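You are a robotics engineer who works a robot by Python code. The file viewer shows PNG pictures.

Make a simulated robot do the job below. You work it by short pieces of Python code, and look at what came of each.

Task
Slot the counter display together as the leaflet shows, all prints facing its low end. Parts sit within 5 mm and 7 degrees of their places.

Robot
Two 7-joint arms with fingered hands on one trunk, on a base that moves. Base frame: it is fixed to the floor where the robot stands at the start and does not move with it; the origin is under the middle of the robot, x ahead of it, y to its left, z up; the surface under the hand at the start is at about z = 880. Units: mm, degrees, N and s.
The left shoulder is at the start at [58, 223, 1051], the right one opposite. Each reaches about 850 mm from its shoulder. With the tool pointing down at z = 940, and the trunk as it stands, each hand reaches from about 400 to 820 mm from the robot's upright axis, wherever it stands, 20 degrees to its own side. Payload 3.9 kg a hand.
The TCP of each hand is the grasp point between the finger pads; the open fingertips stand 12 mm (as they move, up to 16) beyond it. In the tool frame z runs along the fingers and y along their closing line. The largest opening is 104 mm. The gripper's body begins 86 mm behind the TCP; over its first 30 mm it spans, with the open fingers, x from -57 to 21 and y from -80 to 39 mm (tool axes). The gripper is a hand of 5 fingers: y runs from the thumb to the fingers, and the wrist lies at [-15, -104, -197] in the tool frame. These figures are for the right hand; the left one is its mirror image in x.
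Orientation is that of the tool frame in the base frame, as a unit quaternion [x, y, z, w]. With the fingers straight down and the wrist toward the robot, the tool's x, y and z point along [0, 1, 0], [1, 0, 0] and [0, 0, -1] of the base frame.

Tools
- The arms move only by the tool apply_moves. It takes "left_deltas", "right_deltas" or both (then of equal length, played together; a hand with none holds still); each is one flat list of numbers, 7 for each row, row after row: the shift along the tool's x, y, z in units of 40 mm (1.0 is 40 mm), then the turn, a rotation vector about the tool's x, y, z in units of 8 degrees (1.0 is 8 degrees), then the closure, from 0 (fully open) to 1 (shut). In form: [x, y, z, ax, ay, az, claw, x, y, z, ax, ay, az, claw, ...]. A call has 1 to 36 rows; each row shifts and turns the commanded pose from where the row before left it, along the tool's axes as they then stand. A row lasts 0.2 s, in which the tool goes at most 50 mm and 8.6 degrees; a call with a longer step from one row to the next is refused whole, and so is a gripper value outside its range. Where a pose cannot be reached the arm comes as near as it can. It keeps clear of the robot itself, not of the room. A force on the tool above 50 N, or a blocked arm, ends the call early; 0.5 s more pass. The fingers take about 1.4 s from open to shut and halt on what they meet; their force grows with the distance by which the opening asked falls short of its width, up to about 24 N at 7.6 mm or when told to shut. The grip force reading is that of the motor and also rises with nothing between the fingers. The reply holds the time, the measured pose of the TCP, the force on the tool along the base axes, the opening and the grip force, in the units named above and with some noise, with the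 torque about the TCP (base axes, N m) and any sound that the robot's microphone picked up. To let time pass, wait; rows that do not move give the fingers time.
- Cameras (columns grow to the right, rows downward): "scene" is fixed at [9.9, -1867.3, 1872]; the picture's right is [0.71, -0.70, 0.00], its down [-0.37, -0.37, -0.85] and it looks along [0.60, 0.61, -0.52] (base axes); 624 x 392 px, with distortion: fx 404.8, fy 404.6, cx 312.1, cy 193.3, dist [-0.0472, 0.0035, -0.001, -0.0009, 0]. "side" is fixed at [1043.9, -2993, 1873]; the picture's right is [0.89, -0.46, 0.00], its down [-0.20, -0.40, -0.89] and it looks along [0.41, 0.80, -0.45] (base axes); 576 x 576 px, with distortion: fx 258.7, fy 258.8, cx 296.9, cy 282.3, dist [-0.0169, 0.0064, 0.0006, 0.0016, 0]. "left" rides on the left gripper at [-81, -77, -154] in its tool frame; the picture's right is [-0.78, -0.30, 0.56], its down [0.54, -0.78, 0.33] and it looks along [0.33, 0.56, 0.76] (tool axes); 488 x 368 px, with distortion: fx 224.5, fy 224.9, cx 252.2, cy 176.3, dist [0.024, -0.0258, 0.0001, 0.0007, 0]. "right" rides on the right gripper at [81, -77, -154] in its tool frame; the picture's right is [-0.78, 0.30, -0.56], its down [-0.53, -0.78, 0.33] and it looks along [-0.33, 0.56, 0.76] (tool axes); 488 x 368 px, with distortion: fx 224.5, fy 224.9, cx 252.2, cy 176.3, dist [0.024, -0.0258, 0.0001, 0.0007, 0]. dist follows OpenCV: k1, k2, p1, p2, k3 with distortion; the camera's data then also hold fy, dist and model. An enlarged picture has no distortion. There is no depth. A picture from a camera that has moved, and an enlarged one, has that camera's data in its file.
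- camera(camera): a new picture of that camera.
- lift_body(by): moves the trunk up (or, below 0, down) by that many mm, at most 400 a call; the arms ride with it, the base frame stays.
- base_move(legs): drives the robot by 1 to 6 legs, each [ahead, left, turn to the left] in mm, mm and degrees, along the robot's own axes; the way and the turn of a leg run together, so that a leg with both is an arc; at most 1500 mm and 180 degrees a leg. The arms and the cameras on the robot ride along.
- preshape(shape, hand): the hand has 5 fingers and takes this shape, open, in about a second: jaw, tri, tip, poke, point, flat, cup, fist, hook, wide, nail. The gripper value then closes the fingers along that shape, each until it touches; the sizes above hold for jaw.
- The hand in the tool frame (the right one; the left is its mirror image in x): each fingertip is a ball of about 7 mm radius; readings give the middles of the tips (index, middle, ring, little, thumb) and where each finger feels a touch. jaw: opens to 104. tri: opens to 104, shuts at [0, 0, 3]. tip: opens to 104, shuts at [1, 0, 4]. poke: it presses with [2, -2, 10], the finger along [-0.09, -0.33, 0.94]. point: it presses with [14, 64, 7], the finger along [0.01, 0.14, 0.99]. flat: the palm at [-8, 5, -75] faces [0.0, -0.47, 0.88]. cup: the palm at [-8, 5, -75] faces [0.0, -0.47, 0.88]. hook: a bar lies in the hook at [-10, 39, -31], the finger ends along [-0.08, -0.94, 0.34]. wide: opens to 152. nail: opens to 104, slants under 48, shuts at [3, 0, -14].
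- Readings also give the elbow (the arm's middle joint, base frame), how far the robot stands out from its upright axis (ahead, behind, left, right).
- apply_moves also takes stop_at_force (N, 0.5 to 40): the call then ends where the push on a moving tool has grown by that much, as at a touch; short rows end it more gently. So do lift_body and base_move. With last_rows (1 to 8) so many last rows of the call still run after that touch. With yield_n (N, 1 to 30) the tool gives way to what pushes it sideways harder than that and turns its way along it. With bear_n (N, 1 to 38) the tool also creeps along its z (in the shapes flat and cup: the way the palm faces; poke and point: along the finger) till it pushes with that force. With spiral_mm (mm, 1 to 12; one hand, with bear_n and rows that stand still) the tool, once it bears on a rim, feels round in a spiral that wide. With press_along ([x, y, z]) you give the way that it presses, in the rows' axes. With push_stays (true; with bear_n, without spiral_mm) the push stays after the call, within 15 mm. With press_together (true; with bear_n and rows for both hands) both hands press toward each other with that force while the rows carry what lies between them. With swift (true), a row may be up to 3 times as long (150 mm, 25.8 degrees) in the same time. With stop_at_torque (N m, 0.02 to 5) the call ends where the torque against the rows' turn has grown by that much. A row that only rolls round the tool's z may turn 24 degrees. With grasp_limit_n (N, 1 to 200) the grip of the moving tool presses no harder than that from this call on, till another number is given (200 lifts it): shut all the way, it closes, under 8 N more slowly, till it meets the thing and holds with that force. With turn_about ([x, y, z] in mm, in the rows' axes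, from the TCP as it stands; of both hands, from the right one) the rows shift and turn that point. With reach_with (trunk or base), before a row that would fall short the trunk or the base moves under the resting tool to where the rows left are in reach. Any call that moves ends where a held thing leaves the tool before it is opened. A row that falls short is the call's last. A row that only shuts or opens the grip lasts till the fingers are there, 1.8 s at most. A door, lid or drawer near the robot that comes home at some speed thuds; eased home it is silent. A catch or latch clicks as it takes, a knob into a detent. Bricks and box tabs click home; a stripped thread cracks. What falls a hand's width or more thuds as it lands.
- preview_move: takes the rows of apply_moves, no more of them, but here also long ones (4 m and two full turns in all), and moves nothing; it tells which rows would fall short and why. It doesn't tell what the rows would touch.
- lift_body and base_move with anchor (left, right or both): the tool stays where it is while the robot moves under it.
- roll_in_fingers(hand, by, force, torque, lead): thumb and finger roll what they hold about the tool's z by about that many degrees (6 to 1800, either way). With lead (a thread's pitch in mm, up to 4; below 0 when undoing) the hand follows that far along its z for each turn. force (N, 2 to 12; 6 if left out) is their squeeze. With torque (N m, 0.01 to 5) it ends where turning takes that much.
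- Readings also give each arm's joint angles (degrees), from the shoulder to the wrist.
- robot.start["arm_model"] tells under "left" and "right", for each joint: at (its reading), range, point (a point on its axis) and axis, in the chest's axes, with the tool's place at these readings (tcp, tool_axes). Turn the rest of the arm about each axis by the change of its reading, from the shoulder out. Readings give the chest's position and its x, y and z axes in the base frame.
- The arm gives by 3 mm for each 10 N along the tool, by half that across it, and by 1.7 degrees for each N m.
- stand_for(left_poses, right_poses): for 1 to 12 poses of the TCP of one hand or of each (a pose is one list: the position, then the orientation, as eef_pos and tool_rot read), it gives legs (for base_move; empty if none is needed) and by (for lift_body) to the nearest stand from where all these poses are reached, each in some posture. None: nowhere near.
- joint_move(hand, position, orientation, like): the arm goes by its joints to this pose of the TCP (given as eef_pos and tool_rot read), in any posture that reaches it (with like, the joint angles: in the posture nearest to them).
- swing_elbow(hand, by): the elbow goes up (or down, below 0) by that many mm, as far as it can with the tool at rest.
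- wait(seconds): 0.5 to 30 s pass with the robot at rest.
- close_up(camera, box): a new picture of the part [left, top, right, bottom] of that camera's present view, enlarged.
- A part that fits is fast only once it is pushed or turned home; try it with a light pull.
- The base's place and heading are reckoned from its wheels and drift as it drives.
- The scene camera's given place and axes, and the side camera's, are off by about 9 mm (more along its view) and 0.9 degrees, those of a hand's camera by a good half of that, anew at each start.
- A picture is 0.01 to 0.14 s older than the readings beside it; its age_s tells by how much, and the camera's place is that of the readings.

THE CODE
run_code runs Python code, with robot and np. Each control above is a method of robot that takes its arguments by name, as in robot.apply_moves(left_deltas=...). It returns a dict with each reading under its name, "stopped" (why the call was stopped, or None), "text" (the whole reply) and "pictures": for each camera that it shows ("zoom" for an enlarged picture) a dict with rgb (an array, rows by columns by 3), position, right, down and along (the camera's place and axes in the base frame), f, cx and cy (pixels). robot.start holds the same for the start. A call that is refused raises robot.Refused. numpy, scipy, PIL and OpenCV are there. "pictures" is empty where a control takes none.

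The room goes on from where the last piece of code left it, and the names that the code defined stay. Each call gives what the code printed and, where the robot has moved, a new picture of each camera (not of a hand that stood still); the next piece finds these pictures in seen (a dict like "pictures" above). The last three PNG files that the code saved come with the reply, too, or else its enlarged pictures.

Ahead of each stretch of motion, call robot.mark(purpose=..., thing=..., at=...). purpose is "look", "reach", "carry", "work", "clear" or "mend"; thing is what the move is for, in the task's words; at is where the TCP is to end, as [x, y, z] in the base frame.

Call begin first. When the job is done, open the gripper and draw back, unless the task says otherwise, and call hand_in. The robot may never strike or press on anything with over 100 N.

Request:
begin()

```text
The code runs in /workdir/runs/start0.
clock: 0.0
left_eef_pos: [538.7, -3.3, 1116.1]
left_tool_rot: [0.707, 0.708, -0.001, -0.001]
left_wrist_force: [0.2, 0.1, -0.2]
left_torque: [-0.02, 0.01, 0.02]
left_opening: 103.3
left_grasp_force: 0.0
left_shape: jaw
left_fingertips: [[-5.3, 57.9, 2.8], [11.1, 58.6, 4.3], [28.2, 59.9, -0.3], [42.6, 57.5, -18.9], [-0.2, -59.1, 2.0]]
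left_joint angles: [117.0, 10.3, -63.8, 81.5, 66.5, -108.0, 63.1]
left_elbow: [365.0, 266.0, 1157.1]
right_eef_pos: [340.6, -418.6, 1162.8]
right_tool_rot: [0.708, 0.707, -0.001, -0.001]
right_wrist_force: [-1.0, 0.3, -0.1]
right_torque: [0.0, 0.01, -0.02]
right_opening: 103.6
right_grasp_force: 0.0
right_shape: jaw
right_fingertips: [[5.7, 57.3, 3.7], [-10.9, 58.9, 4.2], [-28.4, 58.7, -0.1], [-43.1, 57.2, -18.7], [0.5, -58.8, 1.9]]
right_joint angles: [31.2, 107.6, 28.4, 105.5, 109.7, -96.7, 23.3]
right_elbow: [34.2, -533.0, 1155.7]
trunk travel left (down, up): [-175.0, 216.0]
robot x, y, heading: [-1.8, 0.8, -0.1]
stands out: [614.0, 424.0, 336.0, 607.0]
chest position: [20.1, -2.6, 1057.7]
chest axes: [[0.9859, 0.0003, -0.1676], [0.0, 1.0, 0.002], [0.1676, -0.0019, 0.9858]]
at 0 s; pictures: scene, right, left, side
```

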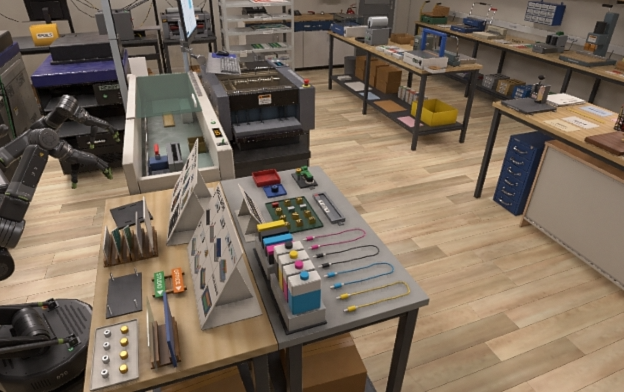

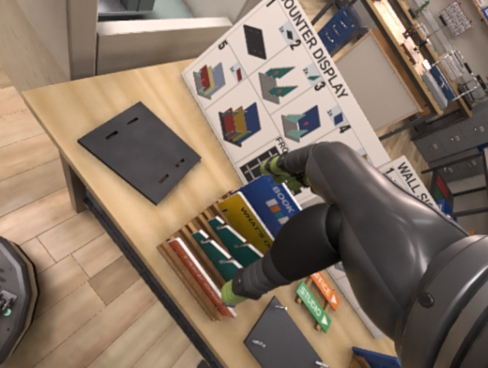

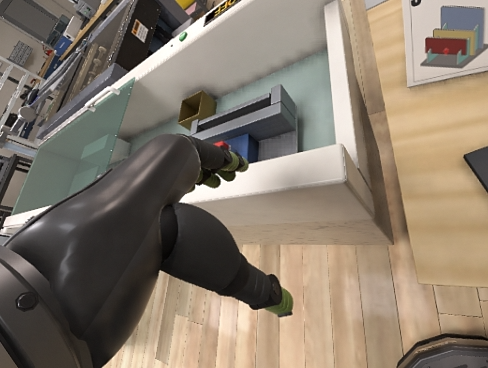

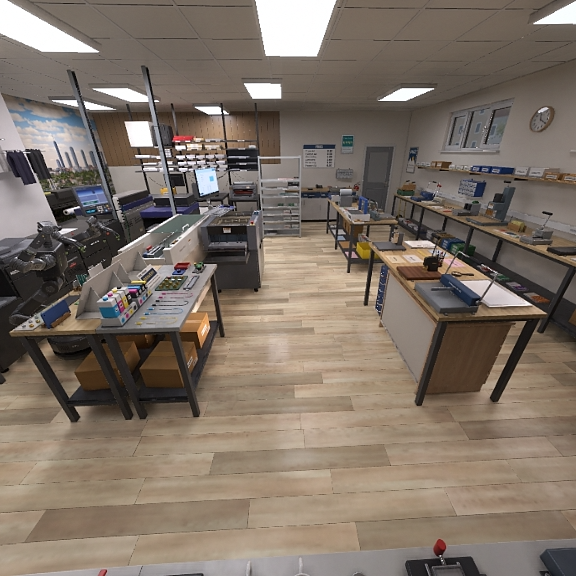

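```python
import numpy as np
from PIL import Image
print(robot.start.keys())
for k,v in robot.start['pictures'].items():
    print(k,{a:(b if a!='rgb' else b.shape) for a,b in v.items()})
print(robot.start['arm_model'])
def save(p,name):
    Image.fromarray(p['rgb']).save(name)
z1=robot.close_up(camera='right',box=[175,0,355,180])['pictures']['zoom']; save(z1,'a.png')
z2=robot.close_up(camera='right',box=[150,160,320,330])['pictures']['zoom']; save(z2,'b.png')
z3=robot.close_up(camera='scene',box=[85,180,195,290])['pictures']['zoom']; save(z3,'c.png')
print({a:(b if a!='rgb' else b.shape) for a,b in z1.items()})
```

```text
dict_keys(['stopped', 'text', 'clock', 'left_eef_pos', 'left_tool_rot', 'left_wrist_force', 'left_torque', 'left_opening', 'left_grasp_force', 'left_shape', 'left_fingertips', 'left_joint angles', 'left_elbow', 'right_eef_pos', 'right_tool_rot', 'right_wrist_force', 'right_torque', 'right_opening', 'right_grasp_force', 'right_shape', 'right_fingertips', 'right_joint angles', 'right_elbow', 'trunk travel left (down, up)', 'robot x, y, heading', 'stands out', 'chest position', 'chest axes', 'pictures', 'arm_model'])
scene {'position': array([    9.9, -1867.3,  1872. ]), 'right': array([ 0.7108, -0.7034,  0.    ]), 'down': array([-0.3675, -0.3714, -0.8526]), 'along': array([ 0.5998,  0.606 , -0.5225]), 'f': 404.8, 'cx': 312.1, 'cy': 193.3, 'fy': 404.6, 'dist': array([-0.0472,  0.0035, -0.001 , -0.0009,  0.    ]), 'model': 'radial', 'age_s': 0.092, 'rgb': (392, 624, 3)}
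right {'position': array([ 262.1, -337.8, 1317.2]), 'right': array([ 0.2962, -0.7767,  0.556 ]), 'down': array([-0.7772, -0.5343, -0.3324]), 'along': array([ 0.5552, -0.3337, -0.7618]), 'f': 224.5, 'cx': 252.2, 'cy': 176.3, 'fy': 224.9, 'dist': array([ 0.024 , -0.0258,  0.0001,  0.0007,  0.    ]), 'model': 'radial', 'age_s': 0.063, 'rgb': (368, 488, 3)}
left {'position': array([ 461.3,  -84.3, 1272. ]), 'right': array([-0.2937, -0.7778, -0.5557]), 'down': array([-0.7794,  0.5314, -0.3319]), 'along': array([ 0.5534,  0.3357, -0.7623]), 'f': 224.5, 'cx': 252.2, 'cy': 176.3, 'fy': 224.9, 'dist': array([ 0.024 , -0.0258,  0.0001,  0.0007,  0.    ]), 'model': 'radial', 'age_s': 0.074, 'rgb': (368, 488, 3)}
side {'position': array([ 1043.9, -2993. ,  1873. ]), 'right': array([ 0.8888, -0.4583,  0.    ]), 'down': array([-0.2049, -0.3973, -0.8945]), 'along': array([ 0.41  ,  0.7951, -0.447 ]), 'f': 258.7, 'cx': 296.9, 'cy': 282.3, 'fy': 258.8, 'dist': array([-0.0169,  0.0064,  0.0006,  0.0016,  0.    ]), 'model': 'radial', 'age_s': 0.097, 'rgb': (576, 576, 3)}
{'left': {'at': [117.02, 10.34, -63.81, 81.54, 66.53, -108.03, 63.06], 'range': [[-66.0, 170.0], [-23.0, 147.0], [-147.0, 147.0], [2.0, 144.0], [-164.0, 164.0], [-115.0, 115.0], [-172.0, 172.0]], 'point': [[38.8, 155.6, 0.2], [38.8, 225.1, 0.0], [124.9, 242.8, 44.0], [324.6, 266.5, 156.0], [349.0, 190.8, 214.7], [363.7, 16.8, 323.4], [403.7, 16.7, 285.6]], 'axis': [[-0.0003, -1.0, 0.0019], [-0.4553, 0.0019, 0.8903], [-0.8759, -0.18, -0.4476], [0.479, -0.4358, -0.762], [-0.0715, 0.8458, -0.5287], [-0.6118, -0.4558, -0.6464], [-0.7269, 0.0019, 0.6867]], 'slides': [False, False, False, False, False, False, False], 'tcp': [499.7, 1.3, 146.4], 'tool_axes': [[-0.0008, 1.0, -0.0036], [0.9859, 0.0014, 0.1673], [0.1673, -0.0034, -0.9859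]]}, 'right': {'at': [31.17, 107.64, 28.39, 105.5, 109.71, -96.75, 23.28], 'range': [[-66.0, 170.0], [-23.0, 147.0], [-147.0, 147.0], [2.0, 144.0], [-164.0, 164.0], [-115.0, 115.0], [-172.0, 172.0]], 'point': [[38.7, -151.5, 0.8], [38.7, -221.0, 0.9], [23.2, -314.6, 26.5], [-2.5, -530.1, 103.3], [49.5, -509.5, 184.7], [160.7, -428.3, 337.4], [200.7, -428.4, 299.7]], 'axis': [[-0.0003, -1.0, 0.0019], [-0.8551, -0.0007, -0.5185], [-0.1574, -0.9524, 0.2609], [-0.8411, 0.2677, 0.4699], [0.5407, 0.3947, 0.7429], [0.2711, -0.9177, 0.2903], [0.7273, -0.0023, -0.6863]], 'slides': [False, False, False, False, False, False, False], 'tcp': [296.8, -413.9, 160.5], 'tool_axes': [[0.0002, 1.0, -0.0031], [0.9858, 0.0004, 0.1678], [0.1678, -0.0031, -0.9858]]}}
{'position': array([ 262.1, -337.8, 1317.2]), 'right': array([ 0.2962, -0.7767,  0.556 ]), 'down': array([-0.7772, -0.5343, -0.3324]), 'along': array([ 0.5552, -0.3337, -0.7618]), 'f': 466.4, 'cx': 217.7, 'cy': 364.5, 'age_s': 0.063, 'rgb': (372, 488, 3)}
at 0 s; pictures: a.png, b.png, c.png
```

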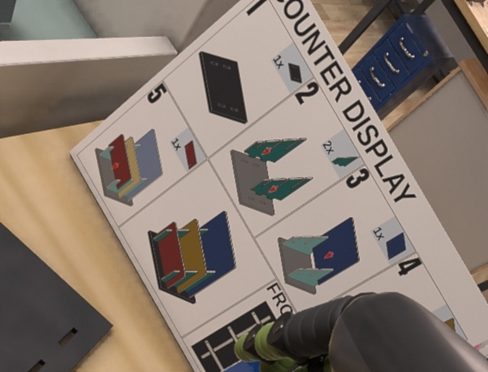

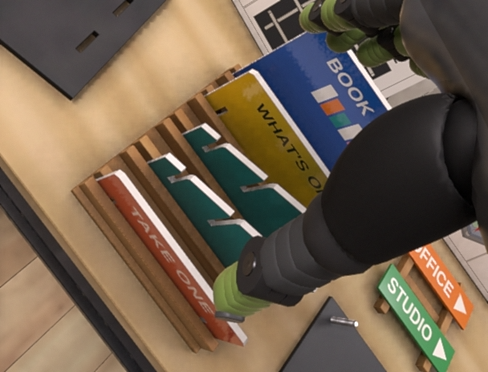

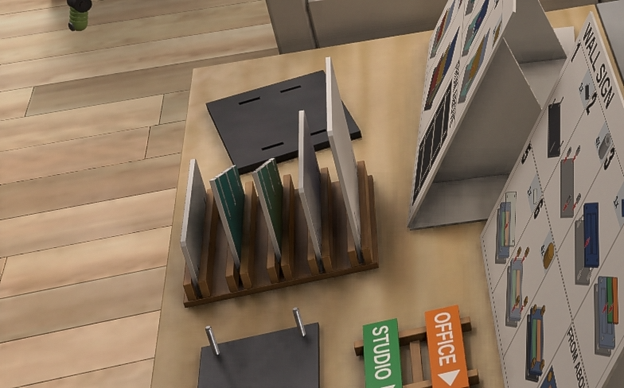

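```python
import cv2
def zoom(cam,box,name=None,scale=2,rot=0):
    z=robot.close_up(camera=cam,box=list(box))['pictures']['zoom']
    if name:
        im=Image.fromarray(z['rgb'])
        if scale!=1: im=im.resize((int(im.width*scale),int(im.height*scale)),Image.LANCZOS)
        if rot: im=im.rotate(rot,expand=True,resample=Image.BICUBIC)
        im.save(name)
    return z
z=zoom('right',[230,10,320,80],'a.png',2,rot=60)
z=zoom('right',[250,60,340,150],'b.png',2,rot=60)
z=zoom('right',[180,55,280,165],'c.png',2,rot=60)
```

```text
at 0 s; pictures: a.png, b.png, c.png
```

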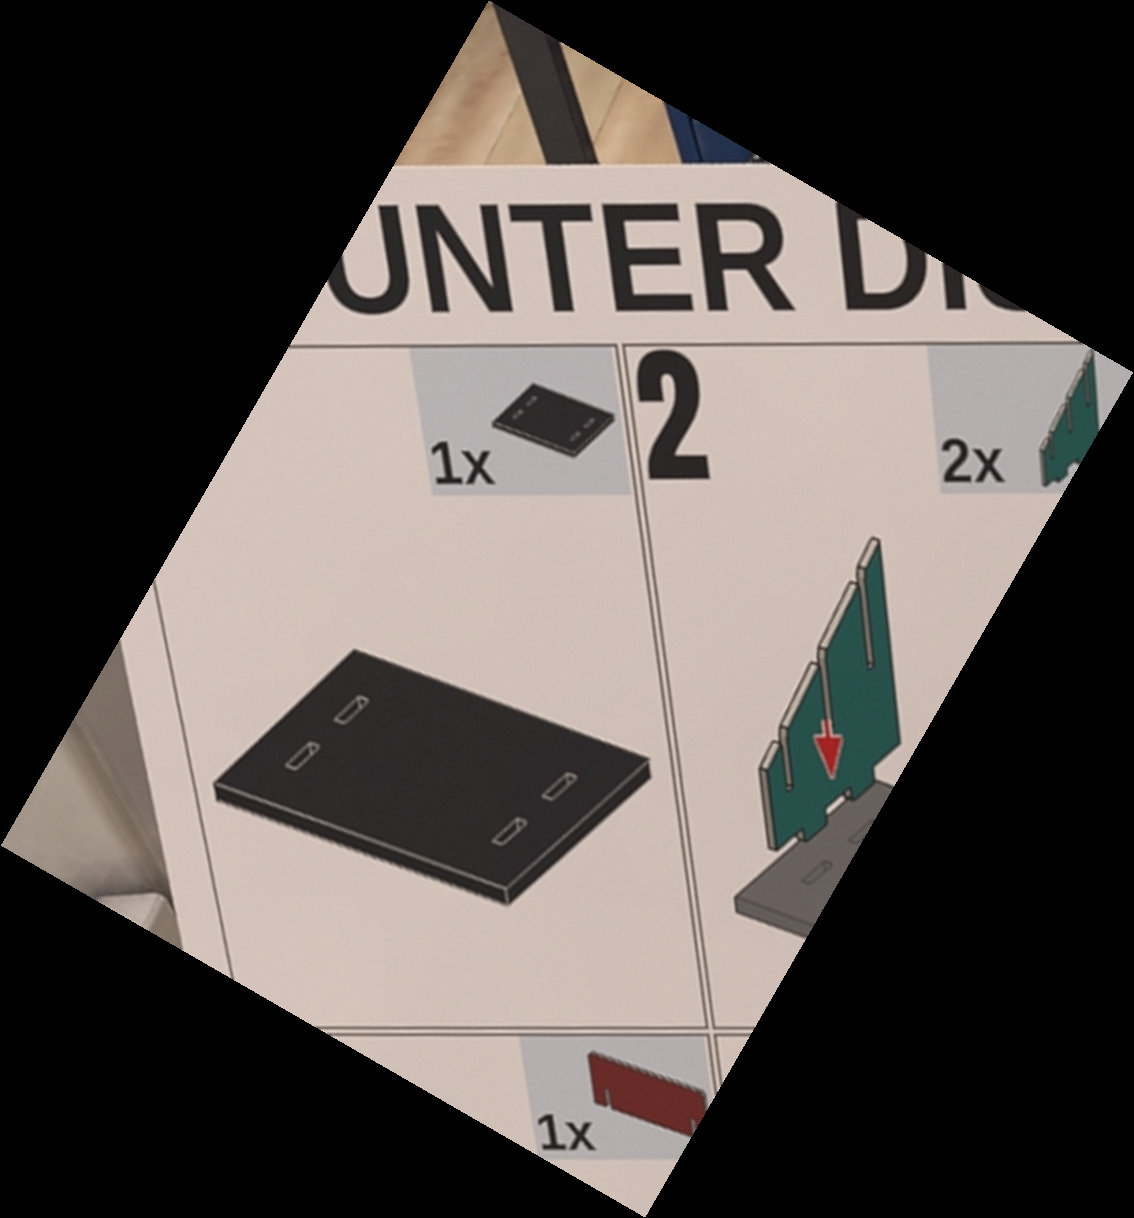

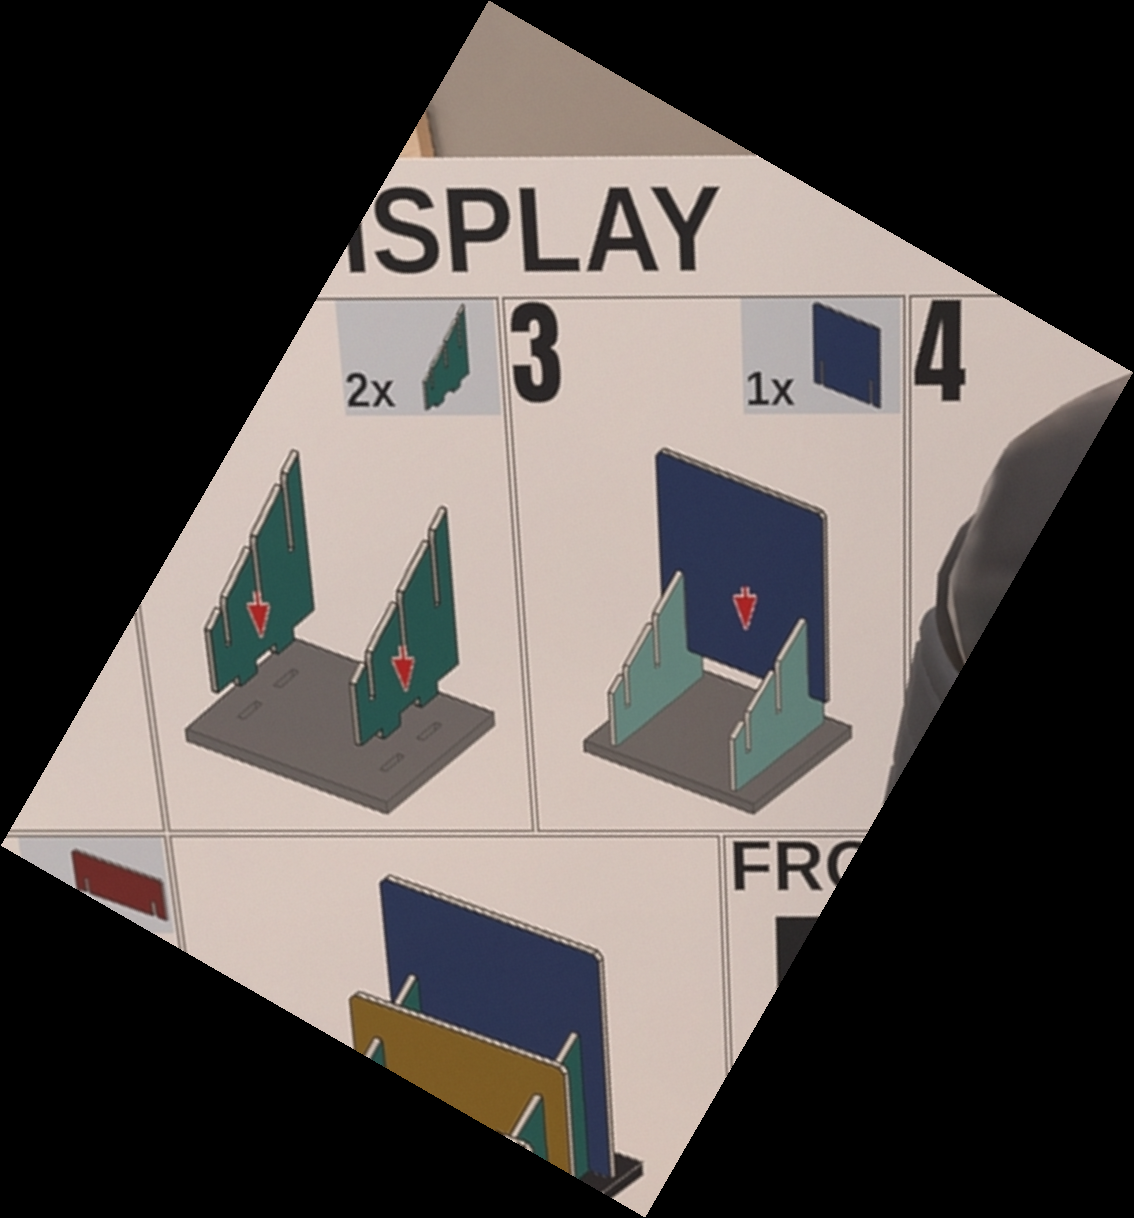

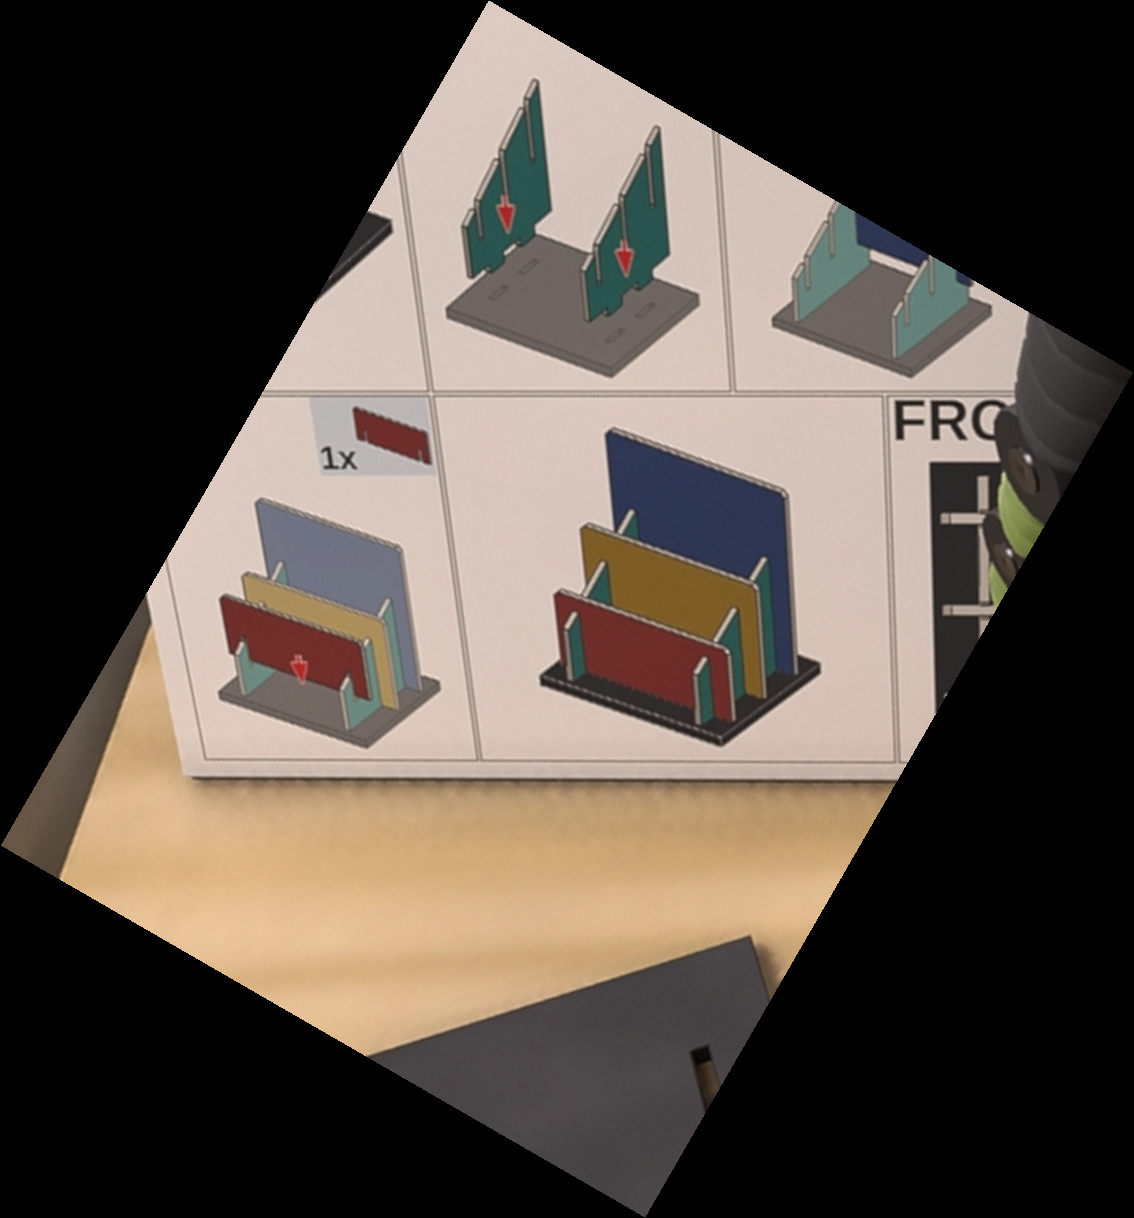

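```python
zb=zoom('right',[72,95,208,210],'a.png',2)
zr=zoom('right',[152,195,265,325],'b.png',2)
zr2=zoom('right',[205,165,310,260],'c.png',2)
for z in (zb,zr,zr2): print({a:(b if a!='rgb' else b.shape) for a,b in z.items()})
```

```text
{'position': array([ 262.1, -337.8, 1317.2]), 'right': array([ 0.2962, -0.7767,  0.556 ]), 'down': array([-0.7772, -0.5343, -0.3324]), 'along': array([ 0.5552, -0.3337, -0.7618]), 'f': 729.6, 'cx': 608.1, 'cy': 263.2, 'age_s': 0.063, 'rgb': (372, 488, 3)}
{'position': array([ 262.1, -337.8, 1317.2]), 'right': array([ 0.2962, -0.7767,  0.556 ]), 'down': array([-0.7772, -0.5343, -0.3324]), 'along': array([ 0.5552, -0.3337, -0.7618]), 'f': 646.9, 'cx': 369.5, 'cy': -53.6, 'age_s': 0.063, 'rgb': (372, 488, 3)}
{'position': array([ 262.1, -337.8, 1317.2]), 'right': array([ 0.2962, -0.7767,  0.556 ]), 'down': array([-0.7772, -0.5343, -0.3324]), 'along': array([ 0.5552, -0.3337, -0.7618]), 'f': 883.6, 'cx': 223.4, 'cy': 44.4, 'age_s': 0.063, 'rgb': (372, 488, 3)}
at 0 s; pictures: a.png, b.png, c.png
```

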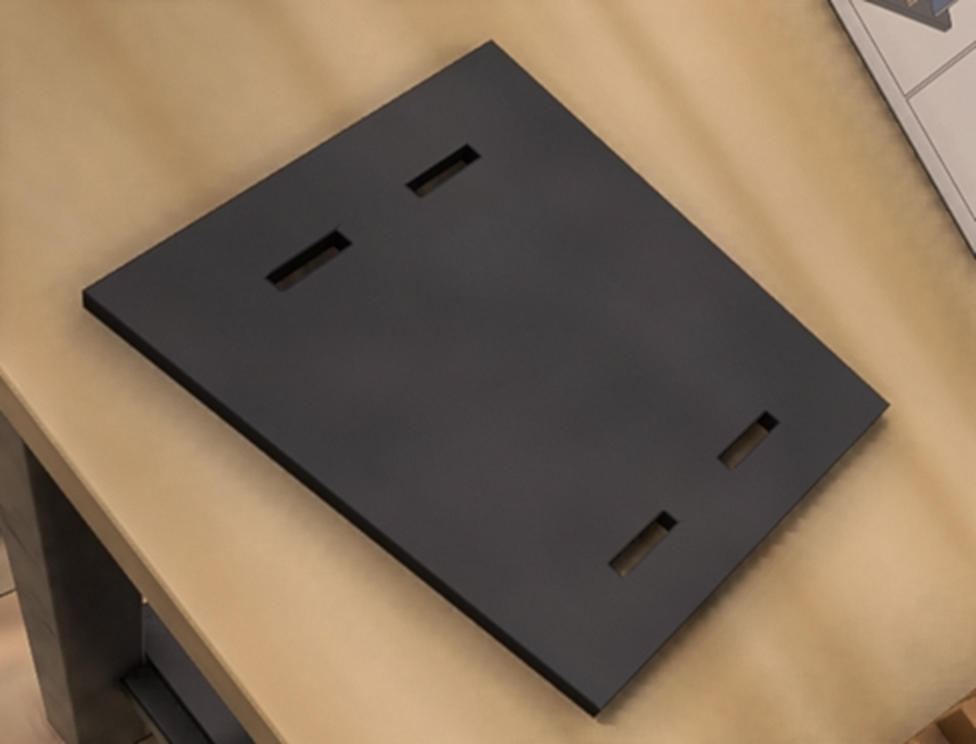

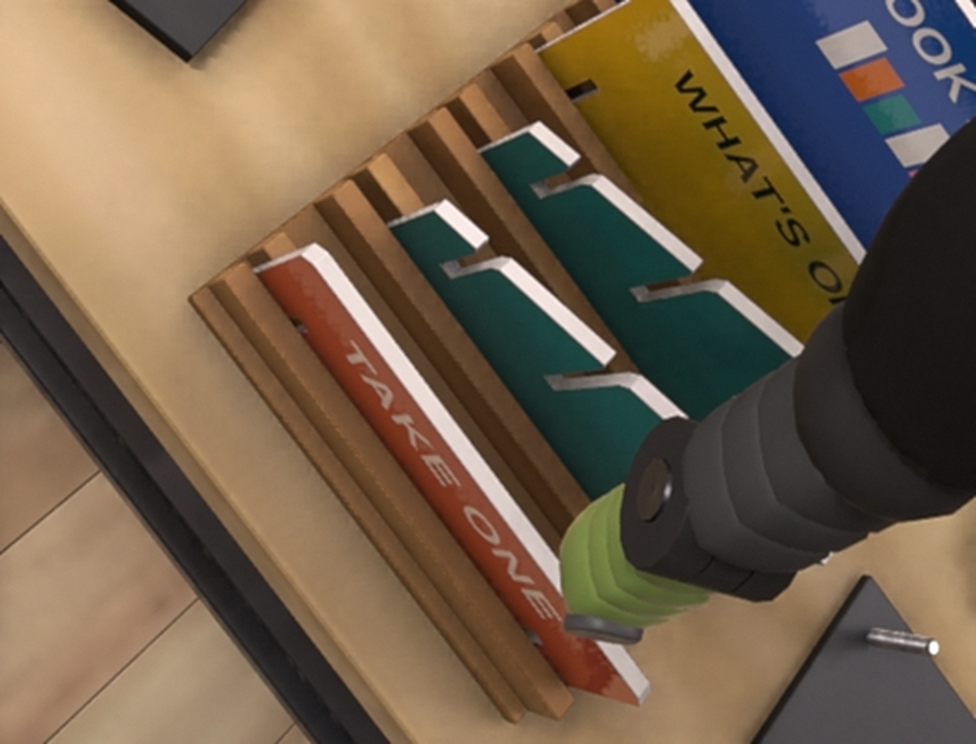

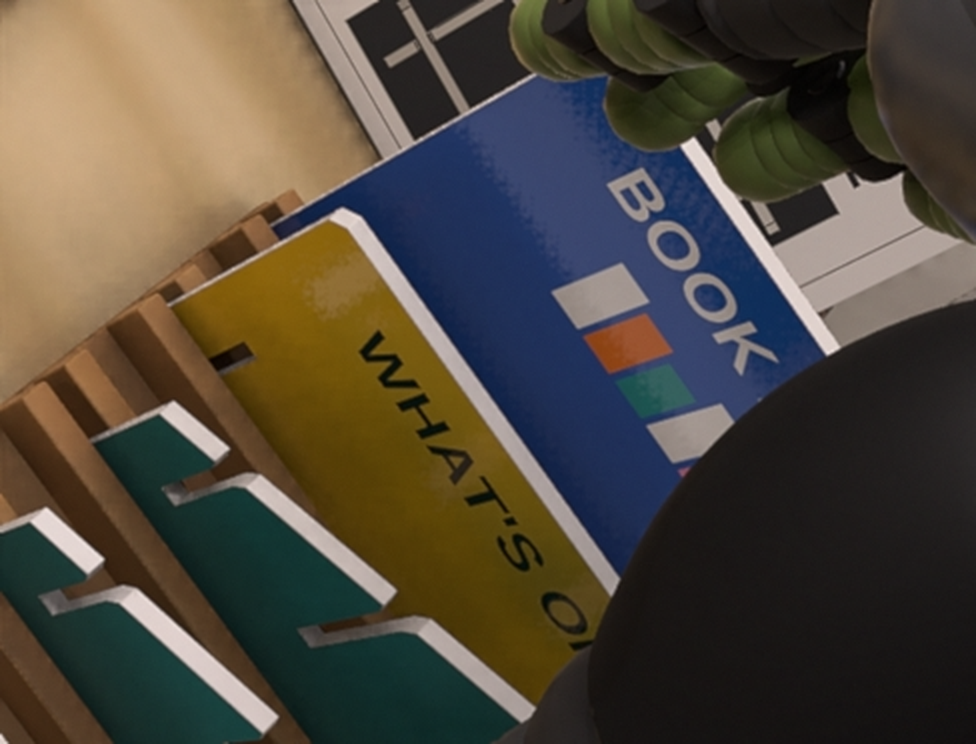

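```python
sb=zoom('scene',[105,194,158,232],'a.png',2)
sr=zoom('scene',[98,190,166,272],'b.png',2)
ss=zoom('side',[0,255,130,345],'c.png',2)
for z in (sb,sr,ss): print({a:(b if a!='rgb' else b.shape) for a,b in z.items()})
```

```text
{'position': array([    9.9, -1867.3,  1872. ]), 'right': array([ 0.7108, -0.7034,  0.    ]), 'down': array([-0.3675, -0.3714, -0.8526]), 'along': array([ 0.5998,  0.606 , -0.5225]), 'f': 4083.5, 'cx': 2150.3, 'cy': -7.9, 'age_s': 0.092, 'rgb': (388, 624, 3)}
{'position': array([    9.9, -1867.3,  1872. ]), 'right': array([ 0.7108, -0.7034,  0.    ]), 'down': array([-0.3675, -0.3714, -0.8526]), 'along': array([ 0.5998,  0.606 , -0.5225]), 'f': 1887.3, 'cx': 1160.3, 'cy': 15.2, 'age_s': 0.092, 'rgb': (388, 624, 3)}
{'position': array([ 1043.9, -2993. ,  1873. ]), 'right': array([ 0.8888, -0.4583,  0.    ]), 'down': array([-0.2049, -0.3973, -0.8945]), 'along': array([ 0.41  ,  0.7951, -0.447 ]), 'f': 1115.5, 'cx': 1302.2, 'cy': 211.4, 'age_s': 0.097, 'rgb': (576, 576, 3)}
at 0 s; pictures: a.png, b.png, c.png
```

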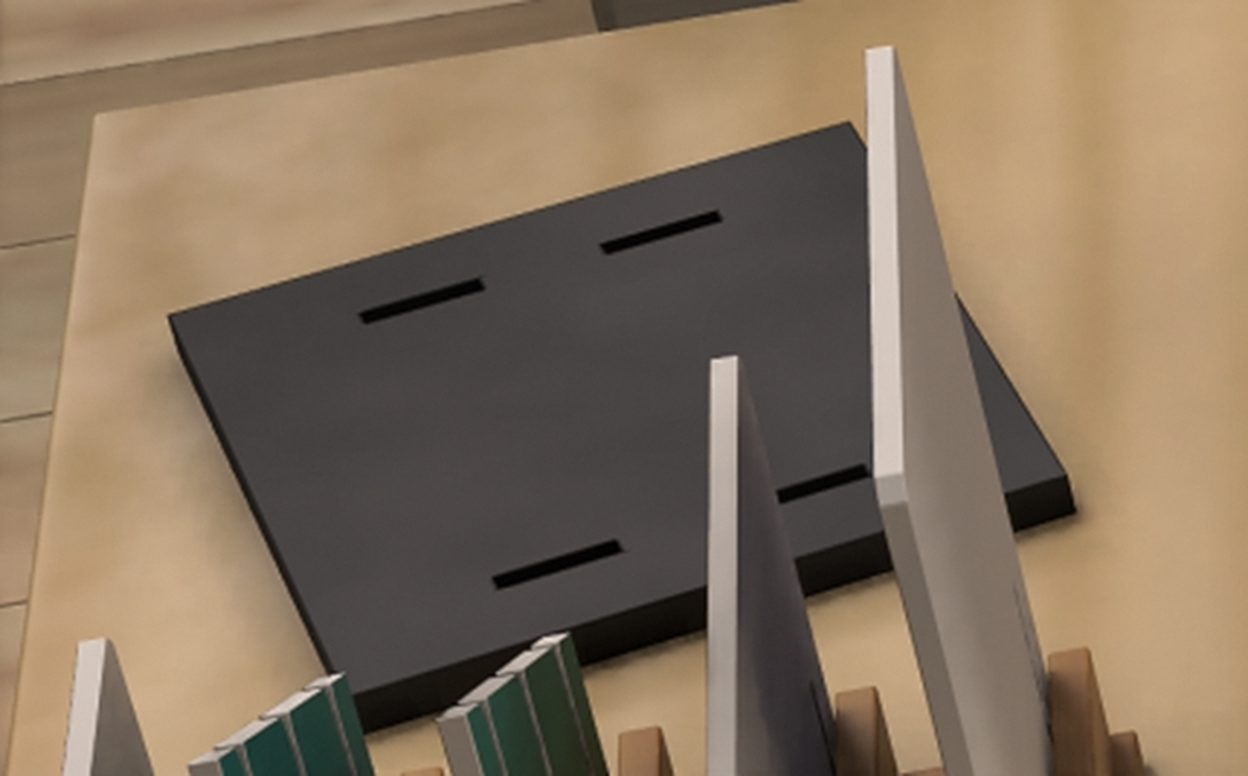

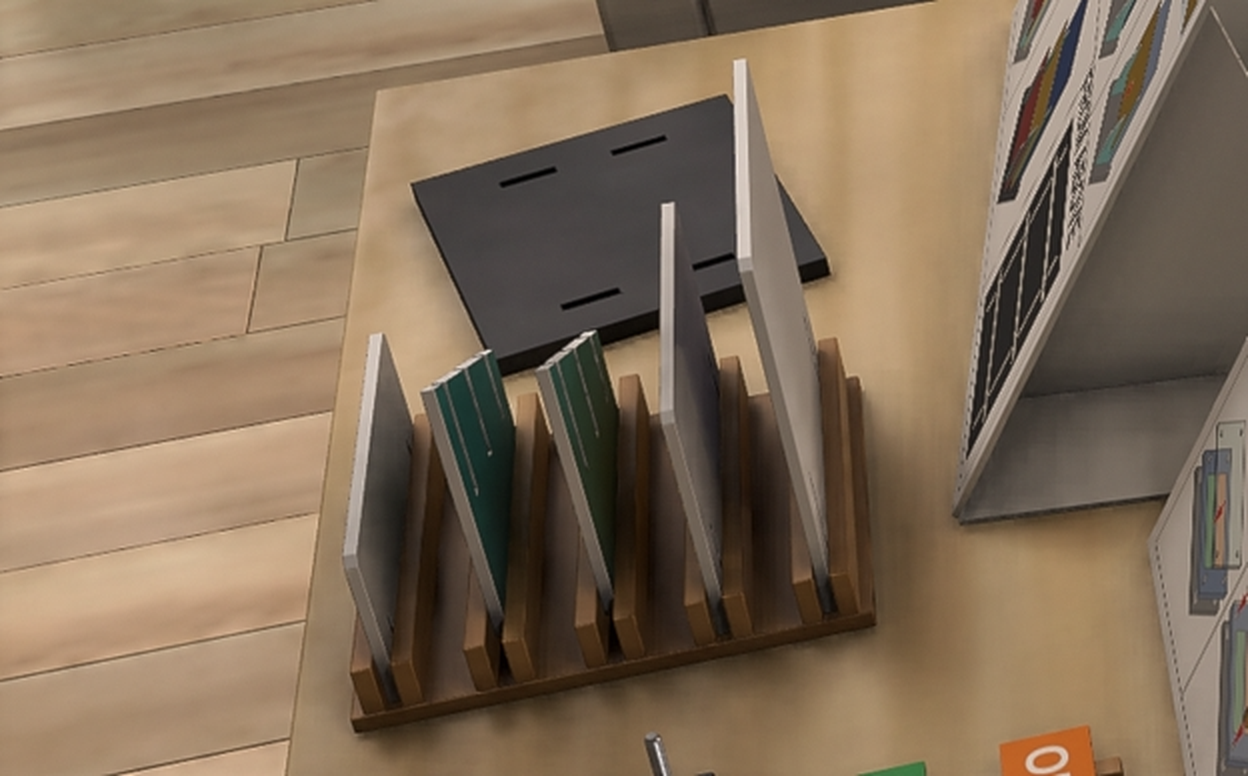

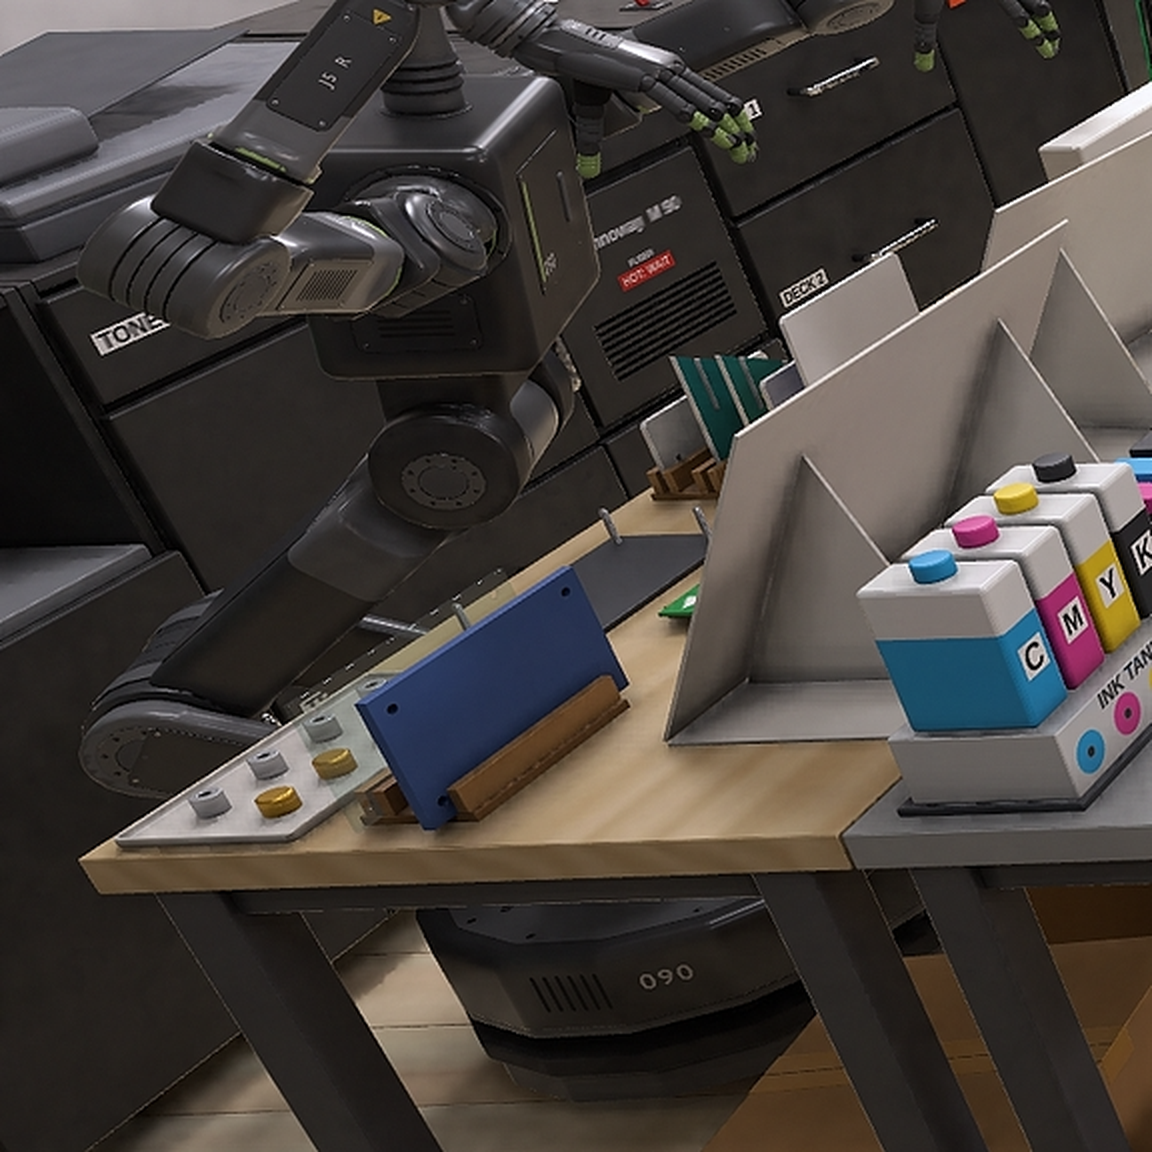

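```python
from scipy.spatial.transform import Rotation as Rot
from scipy.optimize import least_squares
np.set_printoptions(precision=1,suppress=True,linewidth=160)
def ray(p,uv,s=1):
    u=(uv[0]+0.5)/s-0.5; v=(uv[1]+0.5)/s-0.5
    if 'dist' in p:
        K=np.array([[p['f'],0,p['cx']],[0,p['fy'],p['cy']],[0,0,1]])
        x,y=cv2.undistortPoints(np.array([[[u,v]]],float),K,np.array(p['dist']))[0,0]
    else:
        x=(u-p['cx'])/p['f']; y=(v-p['cy'])/p['f']
    d=x*np.array(p['right'])+y*np.array(p['down'])+np.array(p['along'])
    return np.array(p['position'],float),d/np.linalg.norm(d)
def proj(p,X,s=1):
    X=np.atleast_2d(X)-p['position']
    x=X@p['right']/(X@p['along']); y=X@p['down']/(X@p['along'])
    if 'dist' in p:
        k1,k2,p1,p2,k3=p['dist']; r2=x*x+y*y; g=1+k1*r2+k2*r2*r2+k3*r2**3
        x,y=x*g+2*p1*x*y+p2*(r2+2*x*x), y*g+p1*(r2+2*y*y)+2*p2*x*y
    uv=np.c_[p['f']*x+p['cx'],p.get('fy',p['f'])*y+p['cy']]
    return (uv+0.5)*s-0.5
def onz(p,uv,z,s=1):
    o,d=ray(p,uv,s); return o+d*(z-o[2])/d[2]
def onplane(p,uv,P,n,s=1):
    o,d=ray(p,uv,s); return o+d*((np.array(P)-o)@n)/(d@n)
def tri(rays):
    A=np.zeros((3,3));b=np.zeros(3)
    for o,d in rays:
        M=np.eye(3)-np.outer(d,d);A+=M;b+=M@o
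    X=np.linalg.solve(A,b)
    return X,[round(float(np.linalg.norm(np.cross(X-o,d))),1) for o,d in rays]
pairs={'A':((83,290),(168,315)),'B':((491,40),(850,121)),'C':((890,405),(1068,476)),'D':((597,708),(345,695)),
 's1':((309,262),(422,301)),'s2':((443,170),(661,232)),'s3':((643,543),(558,564))}
for k,(a,b) in pairs.items():
    print(k,tri([ray(zb,a,2),ray(sb,b,2)]), onz(zb,a,890,2), onz(sb,b,890,2))
print('red top L',tri([ray(zr,(316,246),2),ray(sr,(377,336),2)]))
print('red top R',tri([ray(zr,(645,692),2),ray(sr,(350,556),2)]))
print('g1 low',tri([ray(zr,(441,204),2),ray(sr,(486,351),2)]))
print('g2 low',tri([ray(zr,(536,126),2),ray(sr,(590,333),2)]))
print('yel',tri([ray(zr2,(345,213),2),ray(sr,(668,204),2)]))
print('rack corner',tri([ray(zr,(515,716),2),ray(sr,(352,718),2)]))
```

```text
A (array([ 414.9, -208.7,  900.6]), [11.3, 11.3]) [ 431.2 -204.2  890. ] [ 407.  -197.8  890. ]
B (array([ 549.9, -236.7,  902.1]), [8.9, 8.9]) [ 569.5 -231.5  890. ] [ 546.5 -226.1  890. ]
C (array([ 523.3, -394.2,  896.5]), [8.6, 8.6]) [ 537.7 -395.1  890. ] [ 517.  -391.9  890. ]
D (array([ 386.7, -365.8,  895.2]), [10.1, 10.1]) [ 399.  -366.6  890. ] [ 377.8 -362.3  890. ]
s1 (array([ 454.4, -241.1,  900.8]), [10.1, 10.1]) [ 471.  -237.3  890. ] [ 448.2 -230.9  890. ]
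s2 (array([ 501.8, -250.4,  901.3]), [9.6, 9.6]) [ 519.8 -246.3  890. ] [ 496.8 -240.7  890. ]
s3 (array([ 435.2, -352.4,  896.8]), [9.7, 9.7]) [ 448.8 -352.7  890. ] [ 427.6 -347.9  890. ]
red top L (array([ 336.4, -414.6,  958.6]), [10.8, 10.8])
red top R (array([ 272.3, -552.6,  957.9]), [9.1, 9.1])
g1 low (array([ 365.6, -443.5,  950.6]), [9.5, 9.5])
g2 low (array([ 400.9, -460.6,  950.9]), [9.1, 9.1])
yel (array([ 441.8, -464.1,  997.7]), [8.1, 8.1])
rack corner (array([ 255.7, -552.5,  887.6]), [10.3, 10.3])
at 0 s; pictures: none, as the robot has not moved
```

```python
import time, pickle
def mosaic(cam,box,Z=6):
    W,H={'right':(488,368),'left':(488,368),'scene':(624,392),'side':(576,576)}[cam]
    tw,th=W/Z,H/Z
    l,t,r,b=box
    nx=max(1,int(np.ceil((r-l-tw)/(tw*0.9)))+1); ny=max(1,int(np.ceil((b-t-th)/(th*0.9)))+1)
    tiles=[]
    for y in np.linspace(t,max(t,b-th),ny):
        for x in np.linspace(l,max(l,r-tw),nx):
            tiles.append(robot.close_up(camera=cam,box=[int(round(x)),int(round(y)),min(W,int(round(x)+int(tw))),min(H,int(round(y)+int(th)))])['pictures']['zoom'])
    f=float(np.median([q['f'] for q in tiles]))
    x0=min((0-q['cx'])/q['f'] for q in tiles)*f; x1=max((q['rgb'].shape[1]-q['cx'])/q['f'] for q in tiles)*f
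    y0=min((0-q['cy'])/q['f'] for q in tiles)*f; y1=max((q['rgb'].shape[0]-q['cy'])/q['f'] for q in tiles)*f
    Wm,Hm=int(x1-x0),int(y1-y0)
    acc=np.zeros((Hm,Wm,3),np.float32); wt=np.zeros((Hm,Wm),np.float32)
    for q in tiles:
        s=f/q['f']; M=np.array([[s,0,-q['cx']*s-x0],[0,s,-q['cy']*s-y0]])
        h,w=q['rgb'].shape[:2]
        wy=np.clip(np.minimum(np.arange(h),np.arange(h)[::-1])-2,0,20); wx=np.clip(np.minimum(np.arange(w),np.arange(w)[::-1])-2,0,20)
        ww=(np.outer(wy,wx)+0.0).astype(np.float32)
        w2=cv2.warpAffine(ww,M,(Wm,Hm),flags=cv2.INTER_LINEAR)
        acc+=cv2.warpAffine(q['rgb'].astype(np.float32),M,(Wm,Hm),flags=cv2.INTER_CUBIC,borderMode=cv2.BORDER_REPLICATE)*w2[...,None]; wt+=w2
    out={k:np.mean([q[k] for q in tiles],axis=0) for k in ('position','right','down','along')}
    out.update(f=f,cx=-x0,cy=-y0,rgb=np.clip(acc/np.maximum(wt,1e-6)[...,None],0,255).astype(np.uint8),cam=cam)
    out['spread']=float(np.ptp([q['position'] for q in tiles],axis=0).max())
    return out
t=time.time()
V={}
V['r0']=mosaic('right',[15,55,330,335],5)
print(time.time()-t,V['r0']['rgb'].shape,V['r0']['f'],V['r0']['spread'])
def rectify(p,O,ex,ey,xr,yr,res=6,gain=1.0,gamma=1.0):
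    xs=np.arange(xr[0],xr[1],1/res); ys=np.arange(yr[1],yr[0],-1/res)
    X=np.array(O)[None,None]+xs[None,:,None]*np.array(ex)+ys[:,None,None]*np.array(ey)
    uv=proj(p,X.reshape(-1,3)).reshape(len(ys),len(xs),2).astype(np.float32)
    im=cv2.remap(p['rgb'],uv[...,0],uv[...,1],cv2.INTER_CUBIC)
    return np.clip(255*(im/255.*gain)**gamma,0,255).astype(np.uint8)
def grid(im,xr,yr,res,step=10):
    im=im.copy()
    for x in range(int(np.ceil(xr[0]/step)*step),int(xr[1]),step):
        c=int(round((x-xr[0])*res)); cv2.line(im,(c,0),(c,10),(255,0,0),1); cv2.putText(im,str(x),(c+2,22),0,0.4,(255,0,0),1)
        for y in range(int(np.ceil(yr[0]/step)*step),int(yr[1]),step):
            cv2.circle(im,(c,int(round((yr[1]-y)*res))),1,(255,0,0),-1)
    for y in range(int(np.ceil(yr[0]/step)*step),int(yr[1]),step):
        r=int(round((yr[1]-y)*res)); cv2.line(im,(0,r),(10,r),(255,0,0),1); cv2.putText(im,str(y),(12,r+4),0,0.4,(255,0,0),1)
    return im
def hd(a): return np.array([np.cos(np.radians(a)),np.sin(np.radians(a)),0])
im=rectify(V['r0'],[484.3,-299.4,890],hd(-11.3),hd(78.7),(-85,85),(-95,95),6,gamma=0.6)
Image.fromarray(grid(im,(-85,85),(-95,95),6)).save('a.png')
Image.fromarray(V['r0']['rgb']).save('b.png')
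```

```text
21.831591367721558 (1463, 1631, 3) 1132.65 0.0
at 0 s; pictures: a.png, b.png
```

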